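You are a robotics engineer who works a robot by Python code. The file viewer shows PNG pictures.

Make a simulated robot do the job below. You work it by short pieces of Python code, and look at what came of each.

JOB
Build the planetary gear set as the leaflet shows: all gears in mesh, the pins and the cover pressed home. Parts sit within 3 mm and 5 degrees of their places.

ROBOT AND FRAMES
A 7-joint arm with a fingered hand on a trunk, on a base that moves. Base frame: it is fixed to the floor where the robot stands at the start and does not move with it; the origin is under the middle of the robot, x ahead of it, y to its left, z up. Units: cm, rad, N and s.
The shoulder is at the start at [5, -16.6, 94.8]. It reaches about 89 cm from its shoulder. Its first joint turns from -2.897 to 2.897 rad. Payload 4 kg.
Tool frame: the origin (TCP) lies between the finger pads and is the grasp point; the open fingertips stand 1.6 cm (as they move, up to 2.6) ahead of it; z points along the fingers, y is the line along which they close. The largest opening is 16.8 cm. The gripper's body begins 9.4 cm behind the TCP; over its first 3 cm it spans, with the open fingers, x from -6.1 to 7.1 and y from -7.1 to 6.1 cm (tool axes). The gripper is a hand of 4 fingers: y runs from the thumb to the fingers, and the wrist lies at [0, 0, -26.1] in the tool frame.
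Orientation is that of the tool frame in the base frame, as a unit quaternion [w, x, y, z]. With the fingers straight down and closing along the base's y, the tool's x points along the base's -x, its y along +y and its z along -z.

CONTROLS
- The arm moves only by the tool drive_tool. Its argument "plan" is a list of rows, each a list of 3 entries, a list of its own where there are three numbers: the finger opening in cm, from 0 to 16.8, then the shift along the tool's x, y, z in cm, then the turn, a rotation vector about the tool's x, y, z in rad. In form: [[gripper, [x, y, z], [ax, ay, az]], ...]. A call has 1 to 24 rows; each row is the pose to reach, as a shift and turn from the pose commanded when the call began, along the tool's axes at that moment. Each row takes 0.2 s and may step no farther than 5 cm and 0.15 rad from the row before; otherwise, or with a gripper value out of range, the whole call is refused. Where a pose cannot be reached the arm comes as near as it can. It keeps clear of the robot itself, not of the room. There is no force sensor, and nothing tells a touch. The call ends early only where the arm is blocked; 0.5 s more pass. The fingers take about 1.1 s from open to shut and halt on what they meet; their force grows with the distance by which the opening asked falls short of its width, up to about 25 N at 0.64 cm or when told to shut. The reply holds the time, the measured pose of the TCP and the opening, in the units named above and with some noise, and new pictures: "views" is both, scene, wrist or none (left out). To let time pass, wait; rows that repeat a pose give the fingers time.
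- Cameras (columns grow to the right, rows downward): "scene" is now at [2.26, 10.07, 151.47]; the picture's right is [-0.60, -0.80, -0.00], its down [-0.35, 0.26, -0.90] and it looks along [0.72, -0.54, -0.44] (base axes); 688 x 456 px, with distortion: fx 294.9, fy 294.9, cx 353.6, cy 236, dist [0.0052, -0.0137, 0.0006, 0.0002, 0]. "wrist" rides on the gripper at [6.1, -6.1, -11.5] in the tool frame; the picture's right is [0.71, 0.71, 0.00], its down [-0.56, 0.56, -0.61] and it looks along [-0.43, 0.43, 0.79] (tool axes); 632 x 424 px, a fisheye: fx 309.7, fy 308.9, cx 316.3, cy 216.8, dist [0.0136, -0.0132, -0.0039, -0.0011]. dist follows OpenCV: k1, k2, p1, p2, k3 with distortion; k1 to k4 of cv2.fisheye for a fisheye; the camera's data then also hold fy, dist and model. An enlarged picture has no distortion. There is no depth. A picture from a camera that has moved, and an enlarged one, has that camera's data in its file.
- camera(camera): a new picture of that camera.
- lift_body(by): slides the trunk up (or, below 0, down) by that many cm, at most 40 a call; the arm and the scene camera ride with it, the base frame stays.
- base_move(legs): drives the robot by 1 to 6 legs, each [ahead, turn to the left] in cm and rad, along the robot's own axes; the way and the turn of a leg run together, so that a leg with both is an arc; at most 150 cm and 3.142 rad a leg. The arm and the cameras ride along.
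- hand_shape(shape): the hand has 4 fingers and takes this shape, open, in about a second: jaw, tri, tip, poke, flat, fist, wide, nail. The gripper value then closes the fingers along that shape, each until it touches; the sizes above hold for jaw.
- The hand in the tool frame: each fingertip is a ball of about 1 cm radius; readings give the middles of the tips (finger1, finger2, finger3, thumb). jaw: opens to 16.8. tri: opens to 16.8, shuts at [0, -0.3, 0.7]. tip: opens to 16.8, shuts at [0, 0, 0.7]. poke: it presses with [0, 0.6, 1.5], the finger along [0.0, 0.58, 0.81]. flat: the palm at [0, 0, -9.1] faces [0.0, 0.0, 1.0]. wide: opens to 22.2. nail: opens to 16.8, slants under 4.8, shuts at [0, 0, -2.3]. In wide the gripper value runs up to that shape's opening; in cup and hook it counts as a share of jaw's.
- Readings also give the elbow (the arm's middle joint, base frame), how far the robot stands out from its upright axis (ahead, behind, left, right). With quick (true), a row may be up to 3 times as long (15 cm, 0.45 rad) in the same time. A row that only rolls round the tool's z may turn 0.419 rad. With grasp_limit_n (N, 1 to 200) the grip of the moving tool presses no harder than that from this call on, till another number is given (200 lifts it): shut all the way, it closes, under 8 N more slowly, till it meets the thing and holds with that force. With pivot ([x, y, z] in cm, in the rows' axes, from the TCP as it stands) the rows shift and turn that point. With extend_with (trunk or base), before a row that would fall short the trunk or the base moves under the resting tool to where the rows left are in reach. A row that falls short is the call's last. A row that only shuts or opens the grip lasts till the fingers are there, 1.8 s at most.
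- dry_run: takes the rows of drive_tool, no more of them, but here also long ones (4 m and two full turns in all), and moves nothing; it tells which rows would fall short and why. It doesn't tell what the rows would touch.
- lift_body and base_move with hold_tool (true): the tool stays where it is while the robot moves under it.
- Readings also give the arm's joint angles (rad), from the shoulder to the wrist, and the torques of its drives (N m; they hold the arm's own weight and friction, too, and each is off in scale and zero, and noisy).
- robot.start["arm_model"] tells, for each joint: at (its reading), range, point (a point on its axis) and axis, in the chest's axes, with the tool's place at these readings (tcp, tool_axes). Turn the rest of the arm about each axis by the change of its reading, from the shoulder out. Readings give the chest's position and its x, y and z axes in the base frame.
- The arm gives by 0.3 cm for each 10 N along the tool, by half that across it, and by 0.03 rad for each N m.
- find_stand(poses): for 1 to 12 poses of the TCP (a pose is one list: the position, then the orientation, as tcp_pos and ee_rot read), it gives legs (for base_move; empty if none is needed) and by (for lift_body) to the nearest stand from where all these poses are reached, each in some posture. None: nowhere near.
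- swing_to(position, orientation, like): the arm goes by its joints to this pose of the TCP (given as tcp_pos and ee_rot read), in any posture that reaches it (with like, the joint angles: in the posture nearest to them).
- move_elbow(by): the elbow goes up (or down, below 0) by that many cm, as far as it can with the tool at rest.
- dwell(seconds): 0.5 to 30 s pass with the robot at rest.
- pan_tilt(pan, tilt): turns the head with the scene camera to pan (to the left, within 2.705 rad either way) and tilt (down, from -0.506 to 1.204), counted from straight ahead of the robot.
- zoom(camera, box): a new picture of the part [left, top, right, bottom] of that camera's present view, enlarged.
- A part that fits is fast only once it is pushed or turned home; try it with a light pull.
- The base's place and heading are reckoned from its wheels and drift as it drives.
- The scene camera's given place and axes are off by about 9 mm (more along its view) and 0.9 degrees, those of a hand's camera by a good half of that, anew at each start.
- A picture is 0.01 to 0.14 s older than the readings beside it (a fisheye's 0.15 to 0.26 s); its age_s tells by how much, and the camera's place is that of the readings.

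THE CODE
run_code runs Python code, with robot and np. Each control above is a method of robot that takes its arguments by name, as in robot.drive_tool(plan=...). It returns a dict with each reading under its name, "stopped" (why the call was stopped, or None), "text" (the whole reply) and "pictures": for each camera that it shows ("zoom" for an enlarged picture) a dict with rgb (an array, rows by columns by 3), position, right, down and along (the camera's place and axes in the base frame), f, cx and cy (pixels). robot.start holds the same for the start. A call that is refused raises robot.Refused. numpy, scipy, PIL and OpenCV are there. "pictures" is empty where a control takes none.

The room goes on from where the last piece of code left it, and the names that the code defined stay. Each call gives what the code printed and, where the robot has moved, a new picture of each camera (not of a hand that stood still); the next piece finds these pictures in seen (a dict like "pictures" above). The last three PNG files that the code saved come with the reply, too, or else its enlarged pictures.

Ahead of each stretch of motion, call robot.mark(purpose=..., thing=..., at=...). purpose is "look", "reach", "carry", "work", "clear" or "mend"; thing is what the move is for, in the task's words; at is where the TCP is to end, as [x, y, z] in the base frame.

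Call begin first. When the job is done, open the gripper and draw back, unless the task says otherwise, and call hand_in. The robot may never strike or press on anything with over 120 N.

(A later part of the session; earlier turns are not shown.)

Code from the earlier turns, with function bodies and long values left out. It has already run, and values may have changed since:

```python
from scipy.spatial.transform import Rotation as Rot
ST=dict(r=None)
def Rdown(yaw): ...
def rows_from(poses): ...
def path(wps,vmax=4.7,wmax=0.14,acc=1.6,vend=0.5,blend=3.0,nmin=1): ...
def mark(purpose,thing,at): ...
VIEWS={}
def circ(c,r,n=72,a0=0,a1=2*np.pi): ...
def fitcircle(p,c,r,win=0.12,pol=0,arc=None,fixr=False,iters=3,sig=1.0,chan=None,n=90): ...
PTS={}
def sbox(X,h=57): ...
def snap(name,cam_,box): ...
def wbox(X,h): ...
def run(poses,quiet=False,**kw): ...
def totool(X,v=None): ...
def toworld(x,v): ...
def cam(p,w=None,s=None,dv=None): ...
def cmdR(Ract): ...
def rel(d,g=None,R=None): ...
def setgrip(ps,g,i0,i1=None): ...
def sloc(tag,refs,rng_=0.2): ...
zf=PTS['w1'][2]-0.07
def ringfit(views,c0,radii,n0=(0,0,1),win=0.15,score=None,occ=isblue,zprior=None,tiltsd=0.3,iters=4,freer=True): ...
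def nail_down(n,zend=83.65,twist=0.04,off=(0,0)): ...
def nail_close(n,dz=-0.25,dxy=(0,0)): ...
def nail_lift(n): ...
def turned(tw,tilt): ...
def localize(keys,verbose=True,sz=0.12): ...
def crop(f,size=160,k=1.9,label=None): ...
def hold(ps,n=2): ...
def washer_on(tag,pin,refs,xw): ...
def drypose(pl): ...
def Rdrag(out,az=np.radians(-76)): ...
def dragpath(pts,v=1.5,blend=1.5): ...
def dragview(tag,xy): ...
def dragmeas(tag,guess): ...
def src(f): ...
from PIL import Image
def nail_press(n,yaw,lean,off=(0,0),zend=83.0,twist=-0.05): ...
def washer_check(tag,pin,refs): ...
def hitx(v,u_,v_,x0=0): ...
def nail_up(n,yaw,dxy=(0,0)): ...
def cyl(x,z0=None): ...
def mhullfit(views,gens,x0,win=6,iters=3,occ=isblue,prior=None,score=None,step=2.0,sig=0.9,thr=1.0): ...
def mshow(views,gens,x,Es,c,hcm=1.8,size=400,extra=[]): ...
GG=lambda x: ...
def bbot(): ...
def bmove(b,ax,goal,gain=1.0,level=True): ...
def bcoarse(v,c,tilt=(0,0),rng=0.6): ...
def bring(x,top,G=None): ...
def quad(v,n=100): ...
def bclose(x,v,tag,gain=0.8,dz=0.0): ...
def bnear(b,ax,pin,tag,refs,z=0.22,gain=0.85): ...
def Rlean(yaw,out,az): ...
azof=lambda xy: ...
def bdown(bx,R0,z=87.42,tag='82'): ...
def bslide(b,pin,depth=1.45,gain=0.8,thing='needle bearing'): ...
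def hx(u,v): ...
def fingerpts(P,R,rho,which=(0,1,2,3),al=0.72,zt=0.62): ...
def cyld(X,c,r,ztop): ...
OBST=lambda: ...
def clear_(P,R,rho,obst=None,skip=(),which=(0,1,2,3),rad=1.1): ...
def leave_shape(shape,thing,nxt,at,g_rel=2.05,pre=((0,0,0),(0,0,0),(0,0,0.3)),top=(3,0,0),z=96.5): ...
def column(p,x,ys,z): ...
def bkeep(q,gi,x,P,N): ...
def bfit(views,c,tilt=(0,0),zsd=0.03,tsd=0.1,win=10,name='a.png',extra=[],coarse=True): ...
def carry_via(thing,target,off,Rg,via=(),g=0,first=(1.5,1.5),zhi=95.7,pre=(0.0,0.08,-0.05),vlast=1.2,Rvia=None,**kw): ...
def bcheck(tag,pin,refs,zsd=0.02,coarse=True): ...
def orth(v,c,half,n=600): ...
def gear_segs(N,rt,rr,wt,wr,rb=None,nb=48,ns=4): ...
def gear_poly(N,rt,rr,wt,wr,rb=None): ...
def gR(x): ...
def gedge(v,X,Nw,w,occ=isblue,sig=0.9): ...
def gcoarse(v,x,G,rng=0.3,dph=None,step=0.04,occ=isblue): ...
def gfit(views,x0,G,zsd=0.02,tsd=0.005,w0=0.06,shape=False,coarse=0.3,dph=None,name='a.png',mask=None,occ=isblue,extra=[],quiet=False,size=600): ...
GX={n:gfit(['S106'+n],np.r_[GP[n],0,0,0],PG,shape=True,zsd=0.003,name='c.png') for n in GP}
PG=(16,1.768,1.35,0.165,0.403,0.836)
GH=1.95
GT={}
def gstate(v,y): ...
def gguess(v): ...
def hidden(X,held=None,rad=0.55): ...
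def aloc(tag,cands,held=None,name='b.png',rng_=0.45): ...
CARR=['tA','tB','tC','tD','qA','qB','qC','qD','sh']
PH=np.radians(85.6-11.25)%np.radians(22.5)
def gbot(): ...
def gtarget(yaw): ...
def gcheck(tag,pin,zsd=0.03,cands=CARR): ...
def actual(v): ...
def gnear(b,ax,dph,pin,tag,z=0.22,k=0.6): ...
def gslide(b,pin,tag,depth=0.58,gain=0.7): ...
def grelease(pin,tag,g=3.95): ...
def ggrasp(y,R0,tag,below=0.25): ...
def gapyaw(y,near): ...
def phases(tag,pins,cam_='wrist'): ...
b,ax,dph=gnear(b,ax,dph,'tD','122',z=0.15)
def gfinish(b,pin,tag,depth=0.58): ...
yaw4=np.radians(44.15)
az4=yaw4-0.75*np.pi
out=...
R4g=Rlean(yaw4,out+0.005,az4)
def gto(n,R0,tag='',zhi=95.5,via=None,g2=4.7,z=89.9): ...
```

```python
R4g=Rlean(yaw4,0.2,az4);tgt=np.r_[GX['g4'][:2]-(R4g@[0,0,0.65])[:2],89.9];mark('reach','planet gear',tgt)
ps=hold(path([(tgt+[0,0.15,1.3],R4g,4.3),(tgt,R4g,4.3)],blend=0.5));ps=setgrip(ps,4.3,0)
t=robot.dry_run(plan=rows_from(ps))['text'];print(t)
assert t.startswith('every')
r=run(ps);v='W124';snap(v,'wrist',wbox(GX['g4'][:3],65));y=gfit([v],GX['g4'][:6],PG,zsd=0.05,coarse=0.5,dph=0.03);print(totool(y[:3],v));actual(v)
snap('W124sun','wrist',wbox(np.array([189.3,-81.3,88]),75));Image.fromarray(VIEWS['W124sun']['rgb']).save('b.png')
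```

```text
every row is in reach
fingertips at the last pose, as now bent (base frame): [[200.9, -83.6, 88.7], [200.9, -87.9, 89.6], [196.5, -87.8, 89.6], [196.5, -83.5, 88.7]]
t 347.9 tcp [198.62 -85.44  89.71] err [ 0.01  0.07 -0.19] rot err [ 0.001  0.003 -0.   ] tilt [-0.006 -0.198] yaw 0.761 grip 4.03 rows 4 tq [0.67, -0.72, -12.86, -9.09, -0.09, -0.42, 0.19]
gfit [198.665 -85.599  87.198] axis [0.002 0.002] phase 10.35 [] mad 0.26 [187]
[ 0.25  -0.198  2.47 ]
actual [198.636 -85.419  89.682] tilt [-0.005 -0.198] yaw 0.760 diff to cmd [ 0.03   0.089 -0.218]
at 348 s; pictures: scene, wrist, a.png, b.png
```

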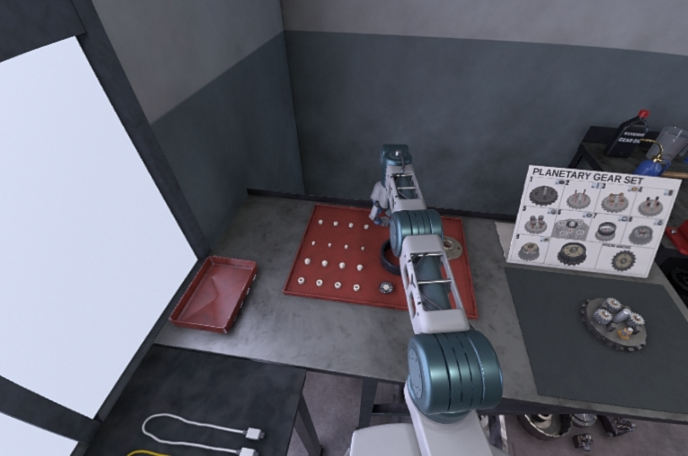

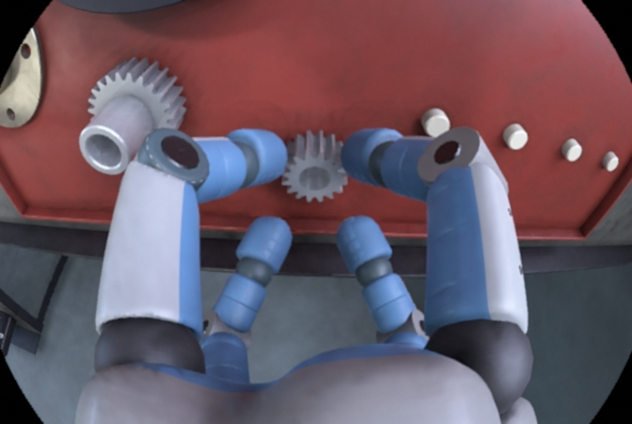

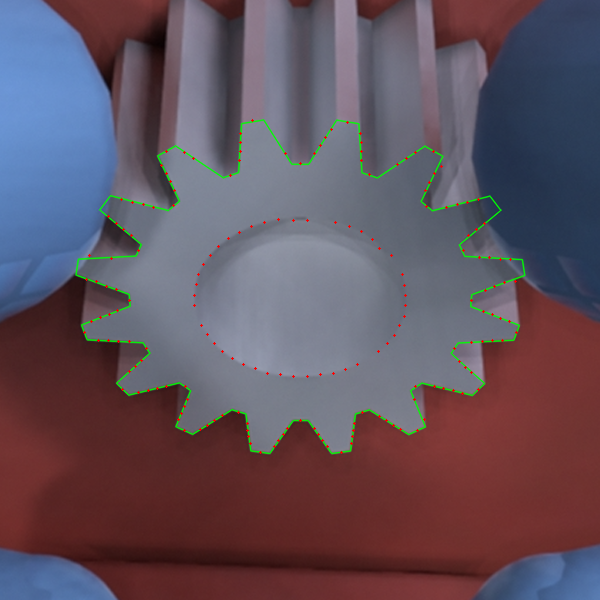

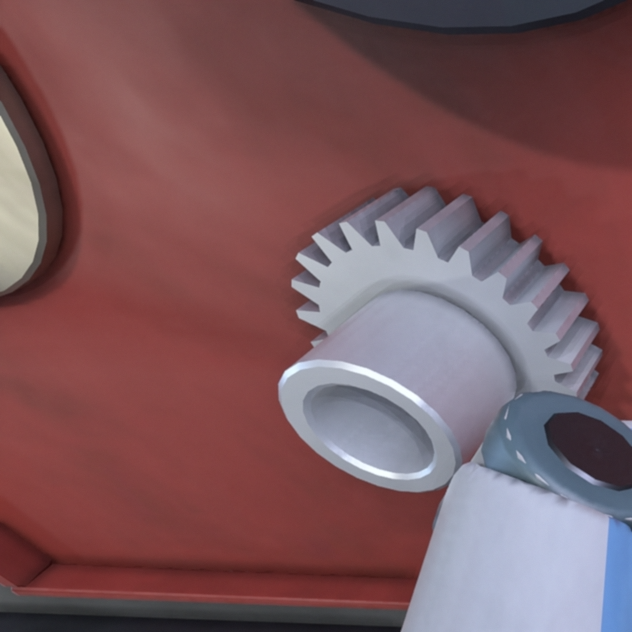

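```python
y=ggrasp(y,R4g,'125',below=0.31)
```

```text
t 350.0 tcp [198.78 -85.49  87.63] err [ 0.1  -0.11  0.07] rot err [ 0.003 -0.004 -0.003] tilt [ 0.002 -0.197] yaw 0.758 grip 3.04 rows 6 tq [0.41, -0.76, -12.85, -9.33, 0.1, -0.46, 0.15]
[[2.46, -0.01, 0.76], [-0.06, 2.43, 0.7], [-2.56, -0.01, 0.74], [0.03, -2.39, 0.7]]
gfit [198.764 -85.606  87.256] axis [0.003 0.013] phase 10.39 [] mad 0.26 [173]
  in tool [-0.045  0.047  0.415] axis [-0.123  0.135 -0.983] gap offset from tool x 0.02 deg
at 350 s; pictures: scene, wrist, a.png
```

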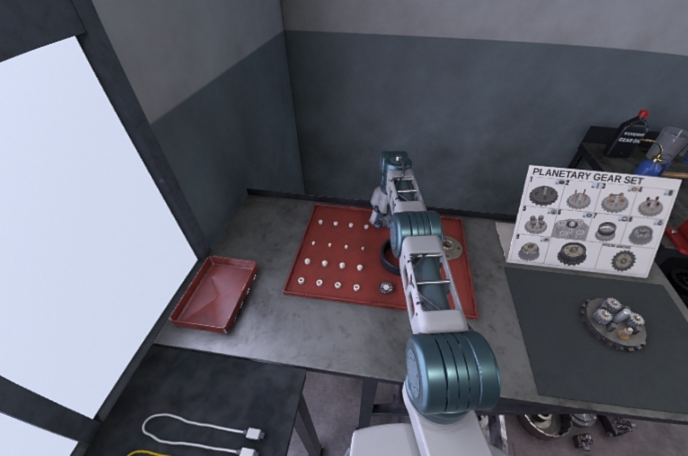

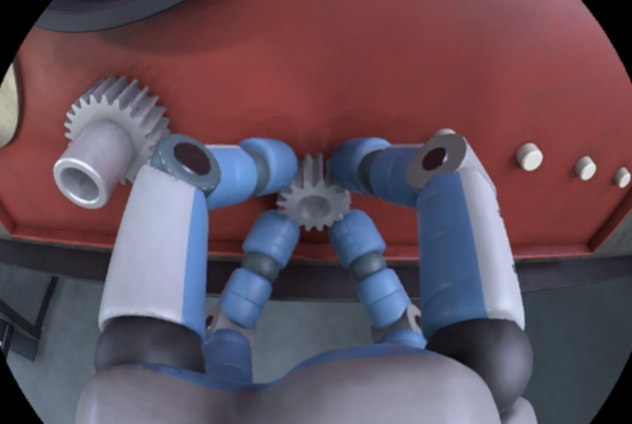

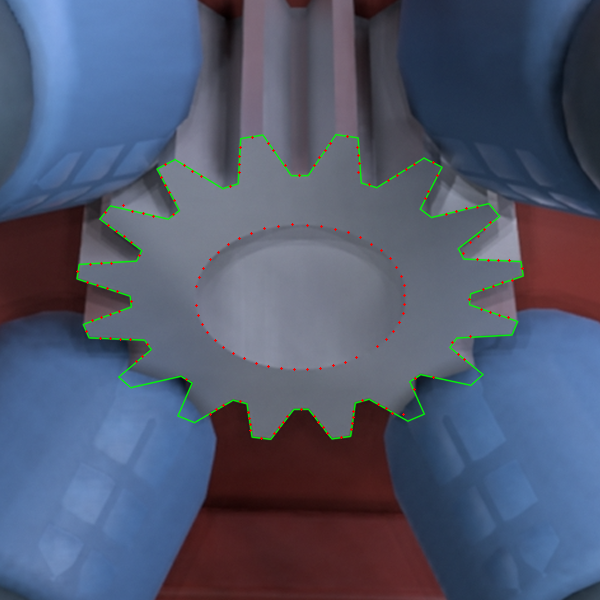

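```python
mark('carry','planet gear',ST['cp']+[0,0.6,2.0])
r=run(hold([rel([0,0.15*i,0.5*i]) for i in (0.5,1.4,2.6,4)]),grasp_limit_n=9);print(r['fingertips'])
v='W126';snap(v,'wrist',wbox(ST['p']+ST['R']@GT['c'],62));y=gfit([v],gguess(v),PG,zsd=0.1,tsd=0.1,coarse=0.2,dph=0.05);gstate(v,y)
```

```text
t 351.5 tcp [198.78 -84.87  89.56] err [ 0.1  -0.09  0.  ] rot err [ 0.001 -0.004 -0.003] tilt [ 0.003 -0.198] yaw 0.758 grip 3.04 rows 6 tq [0.92, -0.82, -12.77, -9.74, 0.18, -0.41, 0.1]
[[2.42, -0.02, 0.65], [-0.06, 2.43, 0.7], [-2.39, -0.01, 0.64], [-0.01, -2.41, 0.62]]
gfit [198.731 -84.973  89.156] axis [0.006 0.027] phase 10.28 [] mad 0.24 [173]
  in tool [-0.035  0.052  0.394] axis [-0.112  0.13  -0.985] gap offset from tool x 0.04 deg
at 351 s; pictures: scene, wrist, a.png
```

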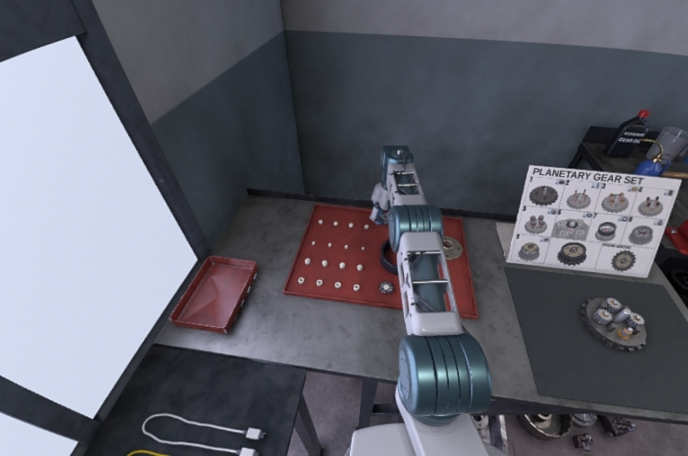

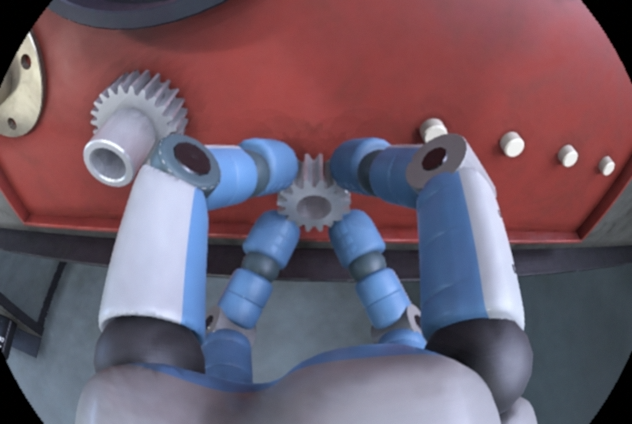

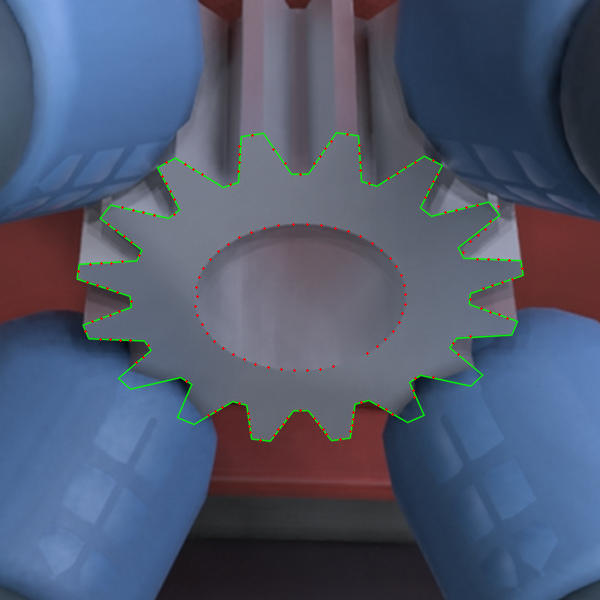

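```python
Rg=gtarget(np.radians(40.6));tgt=PTS['tA']+[0,0.05,0.35]-Rg@gbot();mark('carry','planet gear',tgt)
ps=hold(path([(np.array([198.7,-82,94.8]),None,0,3),(np.array([180,-64,95.7]),Rg,0),(np.r_[tgt[:2],96],Rg,0),(tgt+[0,0,1.2],Rg,0),(tgt,Rg,0,1.2)],blend=3.5))
t=robot.dry_run(plan=rows_from(ps[:24]))['text'];print(t[:100]);assert t.startswith('every')
r=run(ps,grasp_limit_n=12);print(r['fingertips'])
def gcheck(tag,pin,zsd=0.03,cands=CARR,tsd=0.03):
    aloc(tag,[c for c in cands if c!=pin],(GT['c'],1.77,GH));v='W'+tag;snap(v,'wrist',wbox(ST['p']+ST['R']@GT['c'],62));actual(v)
    y=gfit([v],gguess(v),PG,zsd=zsd,tsd=tsd,coarse=0.12,dph=0.03,extra=[circ(PTS[pin],0.38)]);gstate(v,y);ax=gR(y)[:,2];b=y[:3]-ax*GH;p=np.radians(22.5);dph=(PH-y[5]+p/2)%p-p/2
    print('  bottom rel pin',(b-PTS[pin]).round(3),'over bearing %.2f'%(b[2]-89.355),'phase error %.2f deg'%np.degrees(-dph));return b,ax,dph
b,ax,dph=gcheck('127','tA',zsd=0.08,tsd=0.1)
```

```text
every row is in reach
fingertips at the last pose, as now bent (base frame): [[140.2, -45.2, 91.9], 
t 356.2 tcp [138.5  -46.76  92.9 ] err [ 0.15 -0.34 -0.02] rot err [ 0.001 -0.002 -0.   ] tilt [ 0.001 -0.17 ] yaw 0.700 grip 3.03 rows 23 tq [-0.04, -0.27, -10.94, -8.64, -0.25, -0.37, 0.12]
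[[2.41, -0.04, 0.62], [0.02, 2.39, 0.63], [-2.39, -0.01, 0.64], [-0.01, -2.41, 0.62]]
aloc ['tC', 'tD', 'sh'] -> ['tC', 'tD', 'sh'] [-0.028  0.106  0.057] [ 0. -0.  0.] res [ 0.7 -0.3 -0.7 -0.4 -0.   0.7]
actual [138.417 -46.539  92.887] tilt [ 0.001 -0.169] yaw 0.700 diff to cmd [ 0.066 -0.122 -0.036]
gfit [138.405 -46.664  92.526] axis [-0.005  0.026] phase 6.78 [] mad 0.22 [178]
  in tool [-0.049  0.039  0.377] axis [-0.097  0.107 -0.99 ] gap offset from tool x 0.07 deg
  bottom rel pin [ 0.056 -0.12   0.331] over bearing 1.22 phase error -0.07 deg
at 356 s; pictures: scene, wrist, b.png, a.png
```

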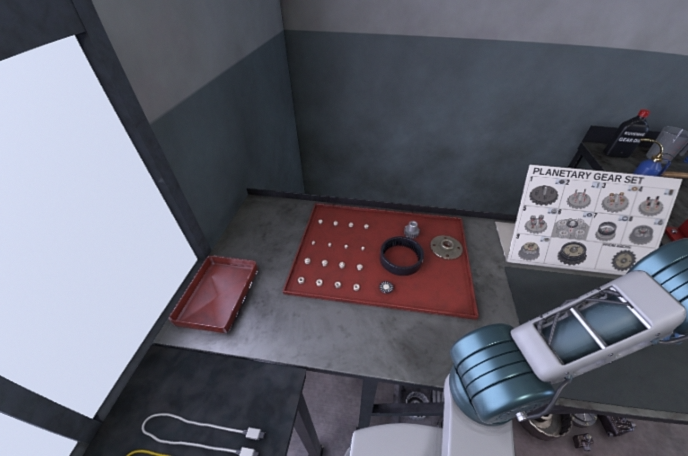

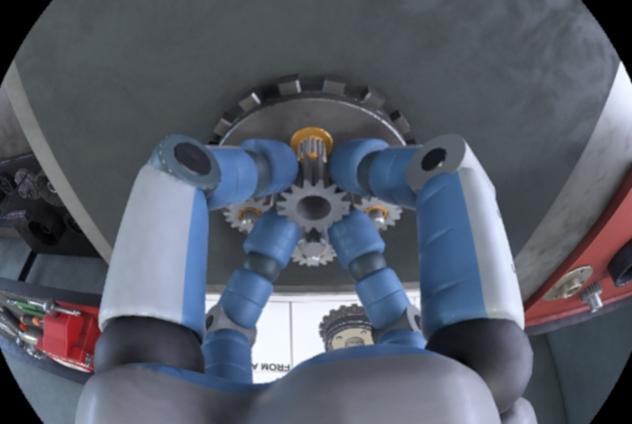

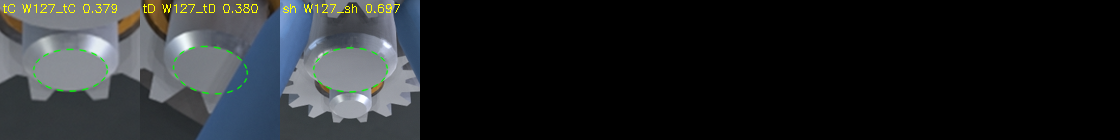

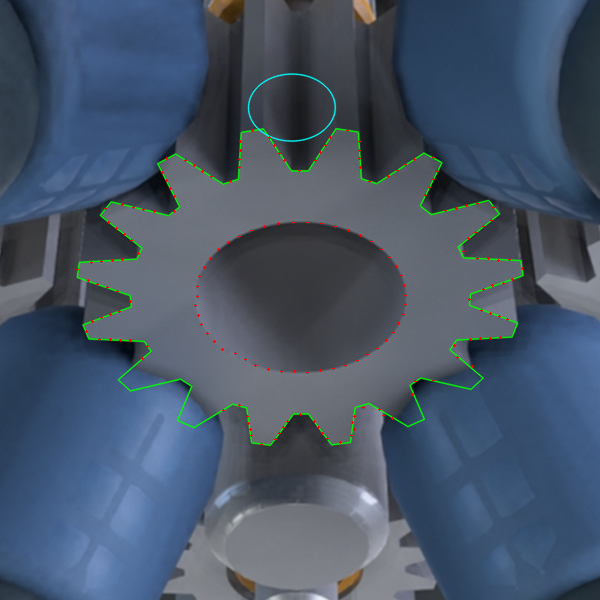

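```python
x,im=ringfit(['W118_tA'],np.r_[PTS['tA'][:2],87.41],[(1.245,1)],zprior=0.002,win=0.15,tiltsd=0.001);print(x[:3]-PTS['tA'],x[3:]);wA=x[:3].copy()
def washer_resid(tag):
    v='W'+tag+'w';snap(v,'wrist',wbox(wA,45));x,im=ringfit([v],wA,[(1.245,1)],zprior=0.002,win=0.2,tiltsd=0.001,freer=False);Image.fromarray(im).save('c.png');print('washer seen at',(x[:3]-wA).round(3));return x[:3]-wA
dw=washer_resid('127')
```

```text
[-0.024  0.005 -2.835] [-0.     0.     1.243]
washer seen at [0.01  0.079 0.   ]
at 356 s; pictures: c.png
```

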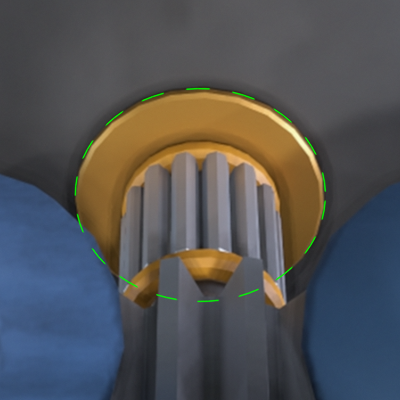

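```python
b,ax,dph=gnear(b,ax,dph,'tA','128',z=0.2);dw=washer_resid('128')
```

```text
t 357.7 tcp [138.32 -46.61  91.85] err [-0.09 -0.06 -0.02] rot err [ 0.002 -0.005 -0.002] tilt [-0.001 -0.143] yaw 0.701 grip 3.03 rows 5 tq [0.82, -0.72, -11.12, -8.93, -0.3, -0.24, 0.15]
aloc ['tC', 'sh'] -> ['tC', 'sh'] [ 0.006 -0.018  0.029] [ 0. -0.  0.] res [ 0.2 -0.3 -0.1  0.3]
actual [138.354 -46.616  91.798] tilt [-0.001 -0.143] yaw 0.701 diff to cmd [-0.057 -0.063 -0.072]
gfit [138.337 -46.733  91.426] axis [-0.002 -0.001] phase 6.70 [] mad 0.23 [177]
  in tool [-0.054  0.037  0.386] axis [-0.096  0.108 -0.99 ] gap offset from tool x 0.09 deg
  bottom rel pin [-0.017 -0.137 -0.77 ] over bearing 0.12 phase error -0.15 deg
washer seen at [ 0.014  0.044 -0.   ]
at 358 s; pictures: scene, wrist, b.png, a.png, c.png
```

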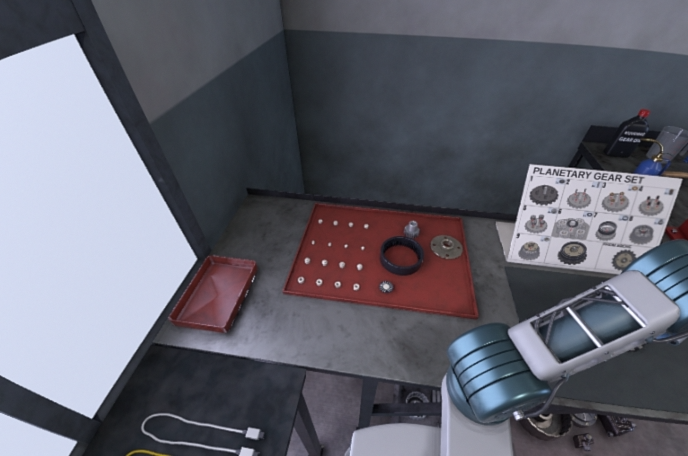

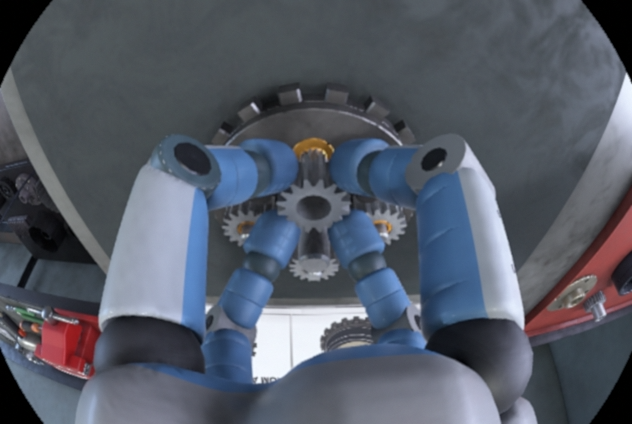

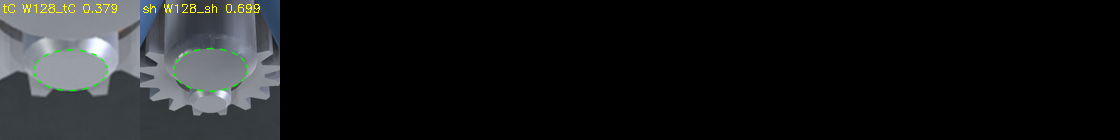

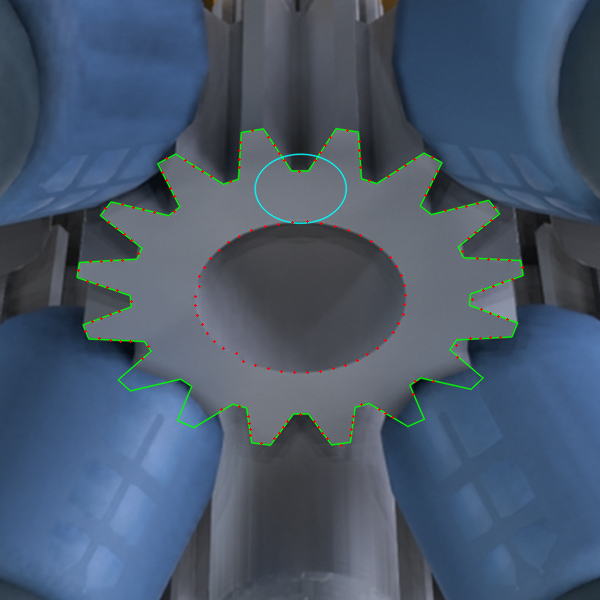

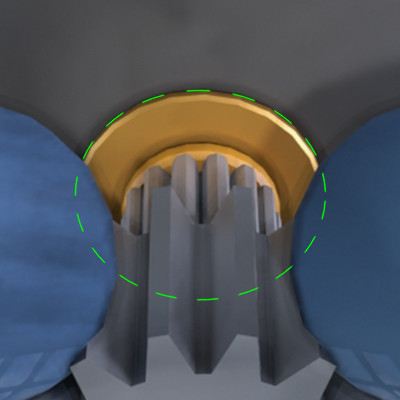

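```python
def gslide(b,pin,tag,depth=0.58,gain=0.9):
    d=np.r_[(PTS[pin]-b)[:2]*gain,89.355-depth-b[2]];mark('carry','planet gear',ST['cp']+d)
    r=run(hold([rel(d*[1,1,f_]) for f_ in (0.0,0.2,0.45,0.72,1.0)]));print(r['fingertips'])
    return gcheck(tag,pin,zsd=0.1)
yA=gfinish(b,'tA','129',0.62)
```

```text
t 359.7 tcp [138.42 -46.42  91.15] err [0.05 0.07 0.09] rot err [ 0.002 -0.005 -0.002] tilt [-0.001 -0.143] yaw 0.701 grip 3.04 rows 7 tq [0.55, -0.54, -11.19, -8.82, -0.29, -0.22, 0.15]
[[2.41, -0.04, 0.62], [-0.02, 2.32, 0.62], [-2.39, -0.01, 0.64], [-0.01, -2.41, 0.62]]
aloc ['tC', 'sh'] -> ['tC', 'sh'] [-0.026 -0.025  0.055] [ 0. -0.  0.] res [ 0.3 -0.4 -0.3  0.4]
actual [138.369 -46.353  91.189] tilt [-0.001 -0.142] yaw 0.702 diff to cmd [-0.     0.139  0.132]
gfit [138.354 -46.445  90.84 ] axis [-0.003  0.01 ] phase 6.79 [] mad 0.23 [175]
  in tool [-0.038  0.022  0.358] axis [-0.089  0.098 -0.991] gap offset from tool x 0.03 deg
  bottom rel pin [ 0.002  0.129 -1.355] over bearing -0.46 phase error -0.06 deg
t 361.2 tcp [138.37 -46.4   91.47] err [ 0.   -0.05 -0.12] rot err [ 0.002 -0.005 -0.002] tilt [-0.001 -0.143] yaw 0.701 grip 3.85 rows 4 tq [1.02, -0.91, -10.95, -8.83, -0.41, -0.13, 0.18]
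[[2.85, 0.0, 0.66], [-0.02, 2.9, 0.71], [-2.88, -0.04, 0.62], [0.03, -2.95, 0.73]]
aloc ['tA', 'tC', 'sh'] -> ['tA', 'tC', 'sh'] [-0.072  0.051 -0.153] [ 0. -0.  0.] res [-0.3 -0.   0.3 -0.6 -0.   0.4]
actual [138.358 -46.358  91.292] tilt [-0.001 -0.143] yaw 0.702 diff to cmd [-0.012 -0.005 -0.297]
gfit [138.355 -46.619  89.453] axis [ 0.001 -0.   ] phase 6.70 [] mad 0.22 [185]
  top rel seat [-0.004 -0.025  0.098] phase error -0.15
at 361 s; pictures: scene, wrist, b.png, a.png
```

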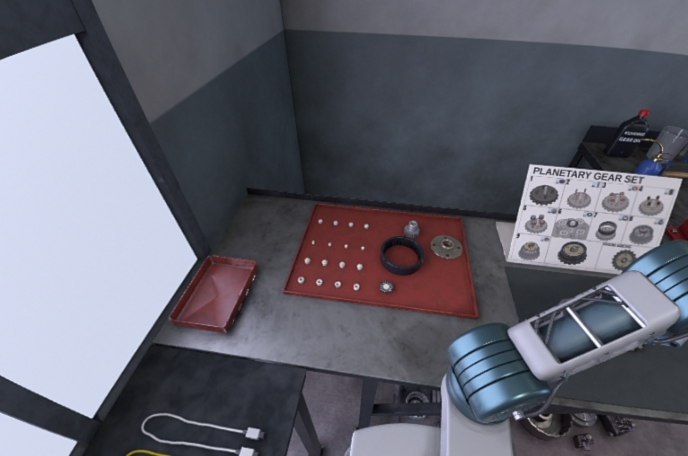

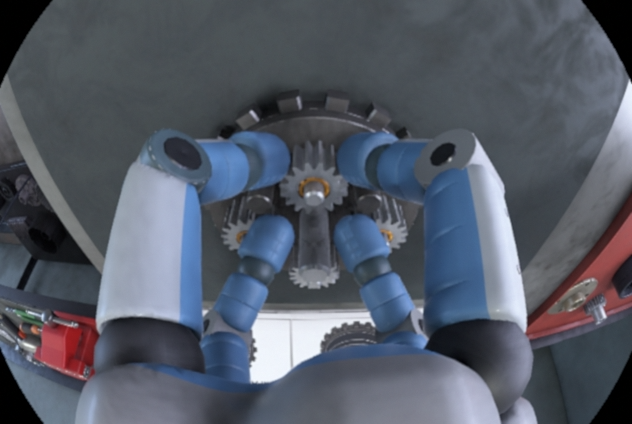

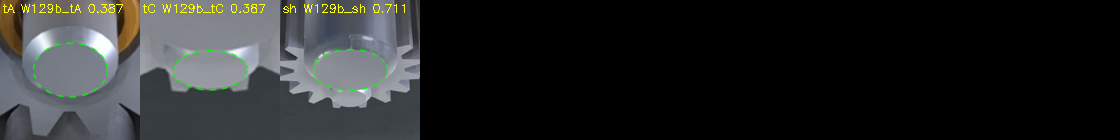

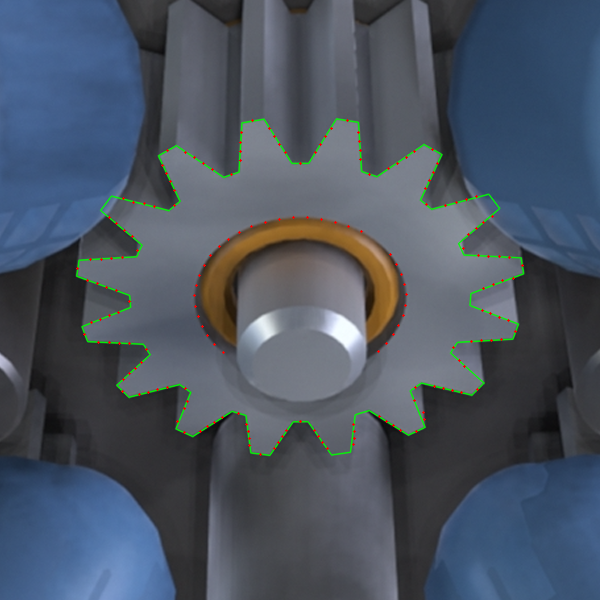

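```python
sloc('130',['o1','o2','o3','o4'],rng_=0.3)
p=snap('S130th','scene',sbox(PTS['th'],30));Image.fromarray(p['rgb']).resize((1376,904),Image.LANCZOS).save('a.png')
def disc(x): return np.r_[circ([x[0],x[1],x[2]],x[4]),circ([x[0],x[1],x[2]-x[3]],x[4])]
vs=['S130th','W67th']
x,Es,so=mhullfit(vs,[disc],[198.55,-57.53,86.15,0.25,2.07],win=[8,10],score=lambda v:-(v[...,0]-v[...,2])/(v[...,0]+v[...,2]+10)*200,iters=4);print(x,np.median(abs(so.fun)))
Image.fromarray(mshow(vs,[disc],x,Es,x[:3],hcm=3.0,size=600)).save('b.png');TH=x.copy()
f=fitcircle(VIEWS['W67th'],x[:3],0.97,win=0.06);print(f['c'],f['r'],f['mad'])
```

```text
sloc ['o1', 'o2', 'o3', 'o4'] res [ 1.6  0.2 -0.1 -0.8 -0.1 -0.1 -1.   0.2]
[198.549 -57.475  86.238   0.      2.084] 0.27786004098106787
[198.552 -57.483  86.238] 0.9589374656252331 0.0025247489632235828
at 361 s; pictures: a.png, b.png
```

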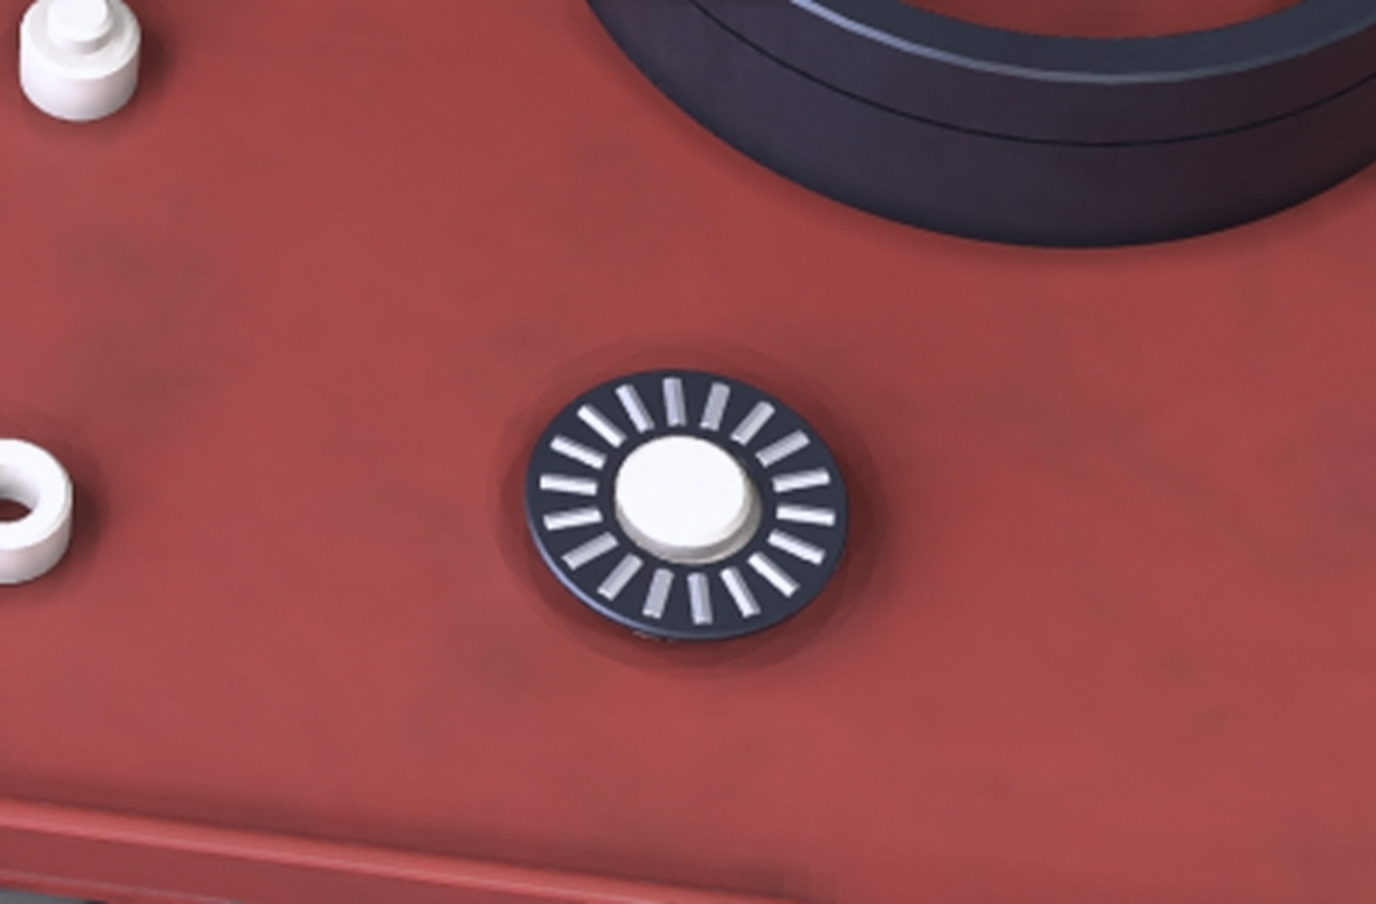

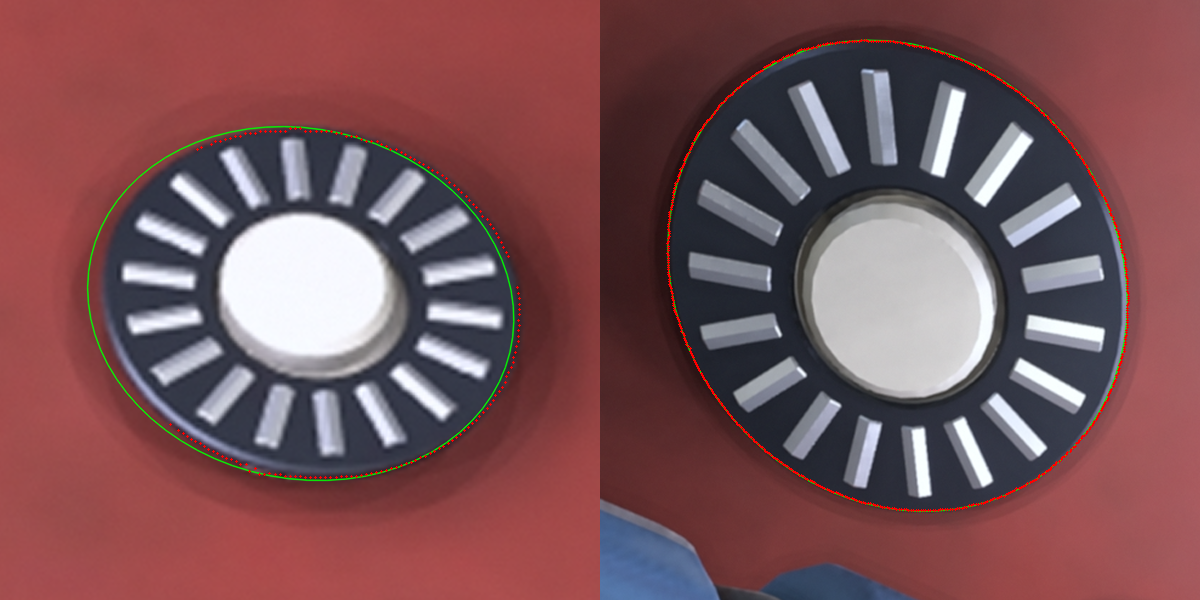

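```python
Rt=Rdown(np.radians(22.3));tgt=np.array([198.5,-57.5,89.0]);mark('reach','thrust bearing',tgt);p0=ST['cp'].copy();g=ST['g']
w=[(p0+[0,0.4,4.0],None,g),(np.r_[tgt[:2],94],Rt,g),(tgt+[0,0,1.2],Rt,g),(tgt,Rt,g,3)]
r=run(hold(setgrip(path(w,blend=3.5),5.3,5)));print(r['fingertips'])
def thscore(v): return -(v[...,0]-v[...,2])/(v[...,0]+v[...,2]+10)*200
v='W131';snap(v,'wrist',wbox(TH[:3],70));actual(v)
g1=lambda x:circ([x[0],x[1],x[2]],2.075)
x,Es,so=mhullfit([v],[g1],TH[:3],win=22,score=thscore,iters=5);print(x,totool(x,v),np.median(abs(so.fun)))
Image.fromarray(mshow([v],[g1],x,Es,x[:3],hcm=3.0,size=600)).save('a.png')
sloc('131',['tA','tB','tC','tD','sh']);o=phases('131',['tA','tB','tC','tD'],'scene');Image.fromarray(VIEWS['P131tA']['rgb']).save('b.png')
```

```text
t 365.5 tcp [198.69 -57.81  89.48] err [ 0.19 -0.31  0.48] rot err [-0.002 -0.    -0.001] tilt [ 0.    -0.002] yaw 0.389 grip 5.23 rows 20 tq [0.33, -0.81, -8.17, -7.54, 0.0, -0.08, 0.17]
[[3.63, 0.0, 0.67], [-0.12, 3.56, 0.7], [-3.56, -0.05, 0.71], [0.0, -3.59, 0.76]]
actual [198.593 -57.734  89.401] tilt [-0.    -0.001] yaw 0.389 diff to cmd [ 0.093 -0.234  0.401]
[198.473 -57.556  86.037] [-0.043 -0.213  3.363] 0.22799956747925165
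sloc ['tA', 'tB', 'tC', 'tD', 'sh'] res [ 0.   0.8 -1.  -0.4 -0.8  0.3  1.  -0.5  0.7 -0.2]
tA rel seat [ 0.   -0.05  0.01] phase error -0.28
tB rel seat [-0.01  0.01  0.01] phase error -0.04
tC rel seat [-0.05 -0.07  0.01] phase error 0.22
tD rel seat [0.03 0.01 0.01] phase error 0.79
at 366 s; pictures: scene, wrist, a.png, b.png
```

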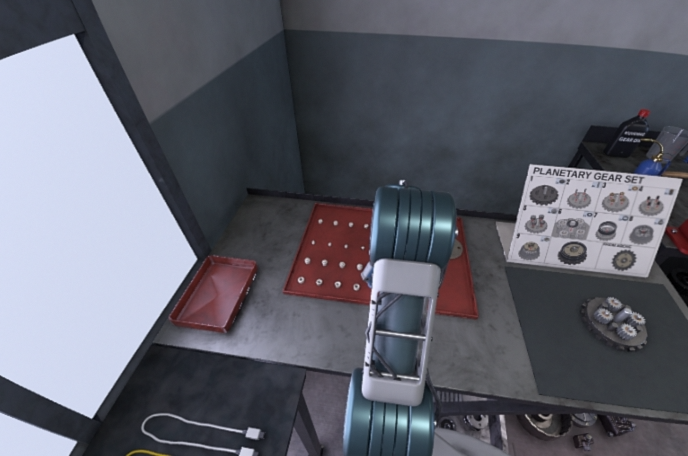

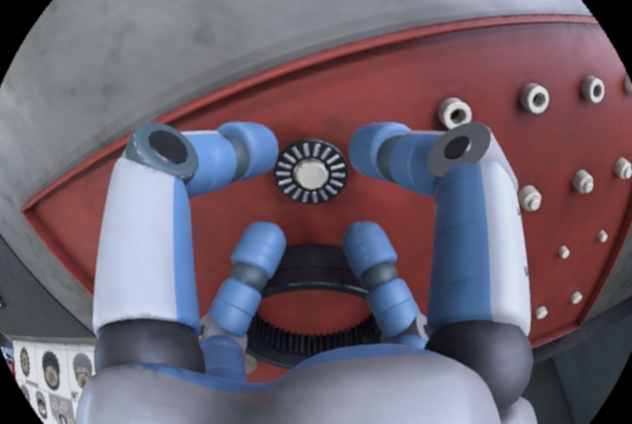

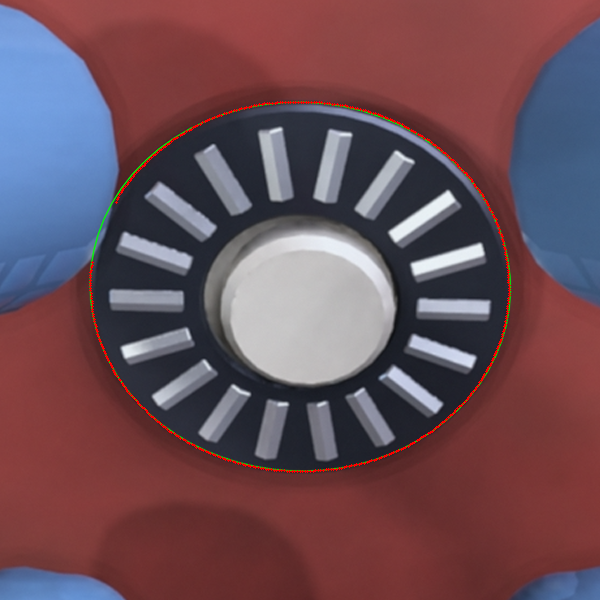

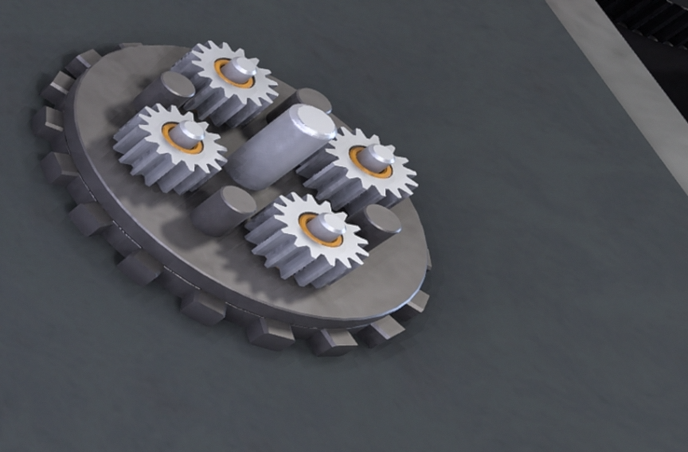

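```python
aloc('131',['o1','o2','o3','o4']);actual(v);ST['diff']=np.array([0.093,-0.234,0.4])
g2=lambda x:np.r_[circ([x[0],x[1],x[2]+0.07],x[3]-0.02),circ([x[0],x[1],x[2]],x[3]),circ([x[0],x[1],x[2]-0.07],x[3]-0.02)]
x,Es,so=mhullfit([v,'S130th'],[g2],[198.47,-57.55,86.1,2.06],win=[16,8],score=thscore,iters=5);print(x,totool(x[:3],v),np.median(abs(so.fun)))
Image.fromarray(mshow([v,'S130th'],[g2],x,Es,x[:3],hcm=3.0,size=600)).save('a.png')
```

```text
aloc: nothing ['o3']
actual [198.593 -57.734  89.401] tilt [-0.    -0.001] yaw 0.389 diff to cmd [0. 0. 0.]
[198.522 -57.445  86.238   2.036] [ 0.045 -0.297  3.162] 0.27141291595850703
at 366 s; pictures: b.png, a.png
```

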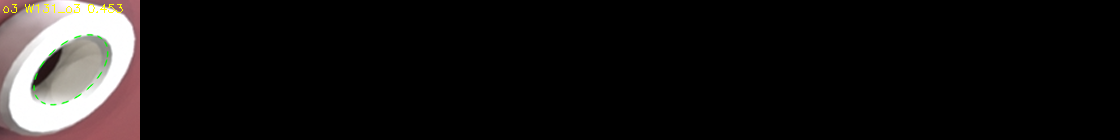

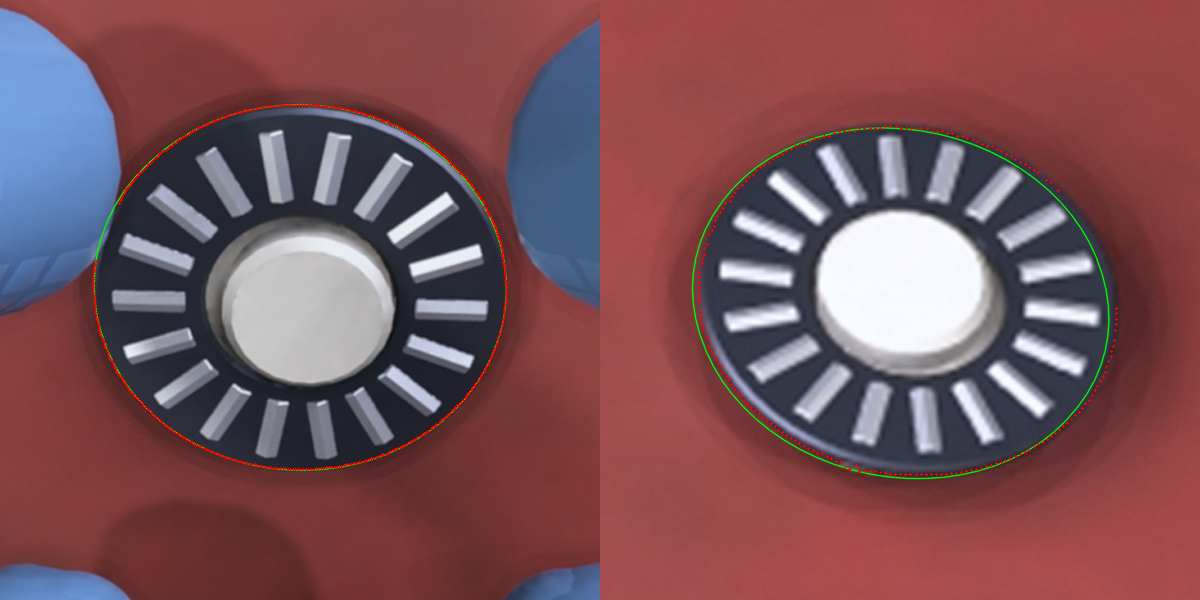

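```python
tgt=np.r_[np.array([198.5,-57.5])+0.6*ST['diff'][:2],87.15]-Rt@[-0.02,0.03,0];mark('reach','thrust bearing',tgt)
r=run(hold(path([(np.r_[tgt[:2],88.3],cmdR(Rt),None,0.8),(tgt,cmdR(Rt),None,0.55)],blend=0.3)));print(r['fingertips'])
v='W132';snap(v,'wrist',wbox(TH[:3],70))
g3=lambda x:g2(np.r_[x[:3],2.05])
x,Es,so=mhullfit([v],[g3],[198.5,-57.5,86.15],win=18,score=thscore,iters=5);print(x,totool(x,v),np.median(abs(so.fun)),cam(VIEWS[v])['TP'])
Image.fromarray(mshow([v],[g3],x,Es,x[:3],hcm=3.0,size=600)).save('a.png')
```

```text
t 366.8 tcp [198.55 -57.38  87.24] err [-0.01  0.23  0.09] rot err [-0.003 -0.     0.001] tilt [ 0.    -0.002] yaw 0.390 grip 5.23 rows 6 tq [0.94, -0.7, -8.15, -7.34, 0.03, -0.08, 0.13]
[[3.63, 0.0, 0.67], [-0.12, 3.56, 0.7], [-3.56, -0.05, 0.71], [0.0, -3.59, 0.76]]
[198.526 -57.317  86.341] [-0.041  0.001  0.825] 0.24766170156043188 [198.563 -57.299  87.166]
at 367 s; pictures: scene, wrist, a.png
```

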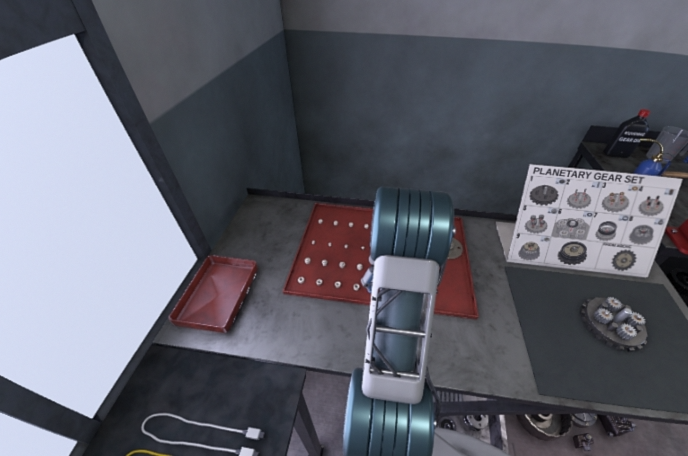

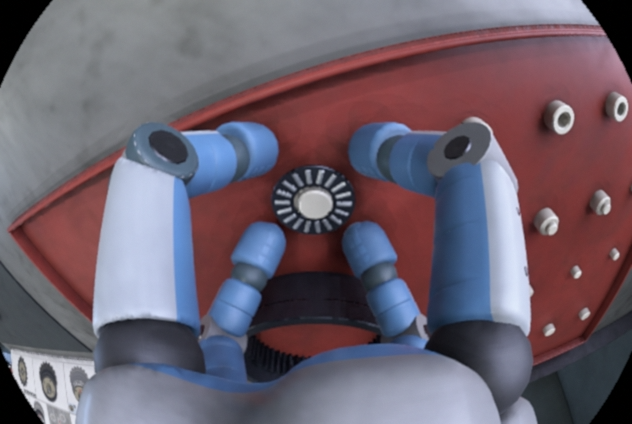

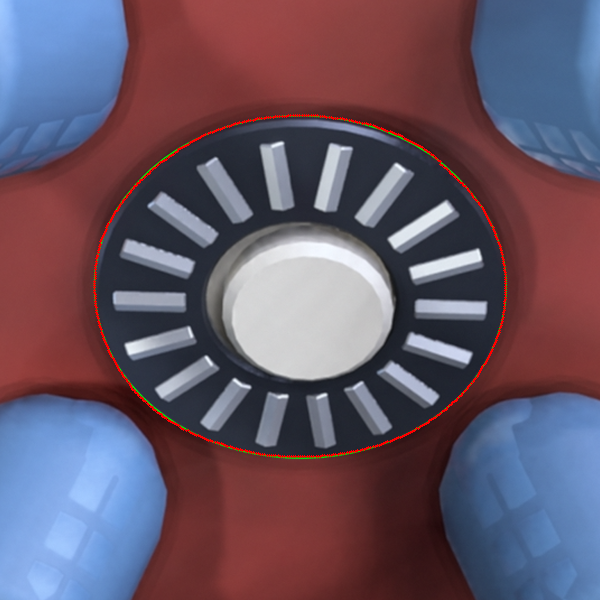

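```python
r=run([rel([0,0,-0.1]),rel([0,0,-0.1],0),rel([0,0,-0.1],0)],grasp_limit_n=7);print(r['fingertips'])
def thgen(x): 
    R=Rot.from_rotvec([x[3],x[4],0]).as_matrix();return x[:3]+g2(np.r_[0,0,0,2.05])@R.T
def thfit(v,c,tilt=(0,0),name='a.png',extra=[]):
    x=np.r_[c,tilt]
    # outer edge of the dark cage against anything lighter or redder
    x,Es,so=mhullfit([v],[thgen],x,win=12,score=thscore,iters=5,prior=lambda y:quad([(y[3]-tilt[0])/0.05,(y[4]-tilt[1])/0.05,(y[2]-c[2])/0.3]))
    q=cam(VIEWS[v]);ax=Rot.from_rotvec([x[3],x[4],0]).as_matrix()[:,2];print('disc',x[:3].round(3),'axis',ax[:2].round(3),'in tool',totool(x[:3],v).round(3),'mad %.2f'%np.median(abs(so.fun[:-300])),[len(e[2]) for e in Es])
    Image.fromarray(mshow([v],[thgen],x,Es,x[:3],hcm=3.0,size=600,extra=extra)).save(name);return x,ax
v='W133';snap(v,'wrist',wbox(x[:3],70));x,ax=thfit(v,x[:3],name='b.png');TC=totool(x[:3],v)
mark('carry','thrust bearing',ST['cp']+[0,0,2.2])
r=run(hold([rel([0,0,z]) for z in (0.3,0.8,1.5,2.2)]));print(r['fingertips'])
v='W134';snap(v,'wrist',wbox(ST['p']+ST['R']@TC,70));x,ax=thfit(v,toworld(TC,v))
```

```text
t 368.1 tcp [198.57 -57.42  87.23] err [0.01 0.19 0.18] rot err [-0.003 -0.     0.001] tilt [ 0.    -0.002] yaw 0.390 grip 3.55 rows 3 tq [0.22, -0.04, -7.62, -6.16, 0.03, -0.09, 0.17]
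[[2.64, -0.06, 0.75], [0.04, 2.91, 0.77], [-2.81, 0.02, 0.59], [0.03, -2.74, 0.73]]
disc [198.565 -57.349  86.283] axis [ 0.005 -0.001] in tool [-0.017  0.002  0.871] mad 0.26 [326]
t 369.5 tcp [198.58 -57.53  89.22] err [ 0.02  0.08 -0.03] rot err [-0.003 -0.    -0.001] tilt [ 0.    -0.002] yaw 0.389 grip 3.68 rows 6 tq [0.68, -0.75, -8.0, -7.65, -0.02, 0.02, 0.14]
[[2.65, 0.03, 0.6], [-0.01, 2.65, 0.56], [-2.81, 0.02, 0.59], [0.03, -2.74, 0.73]]
disc [198.543 -57.506  88.442] axis [ 0.004 -0.011] in tool [-0.044  0.025  0.826] mad 0.15 [228]
at 370 s; pictures: scene, wrist, b.png, a.png
```

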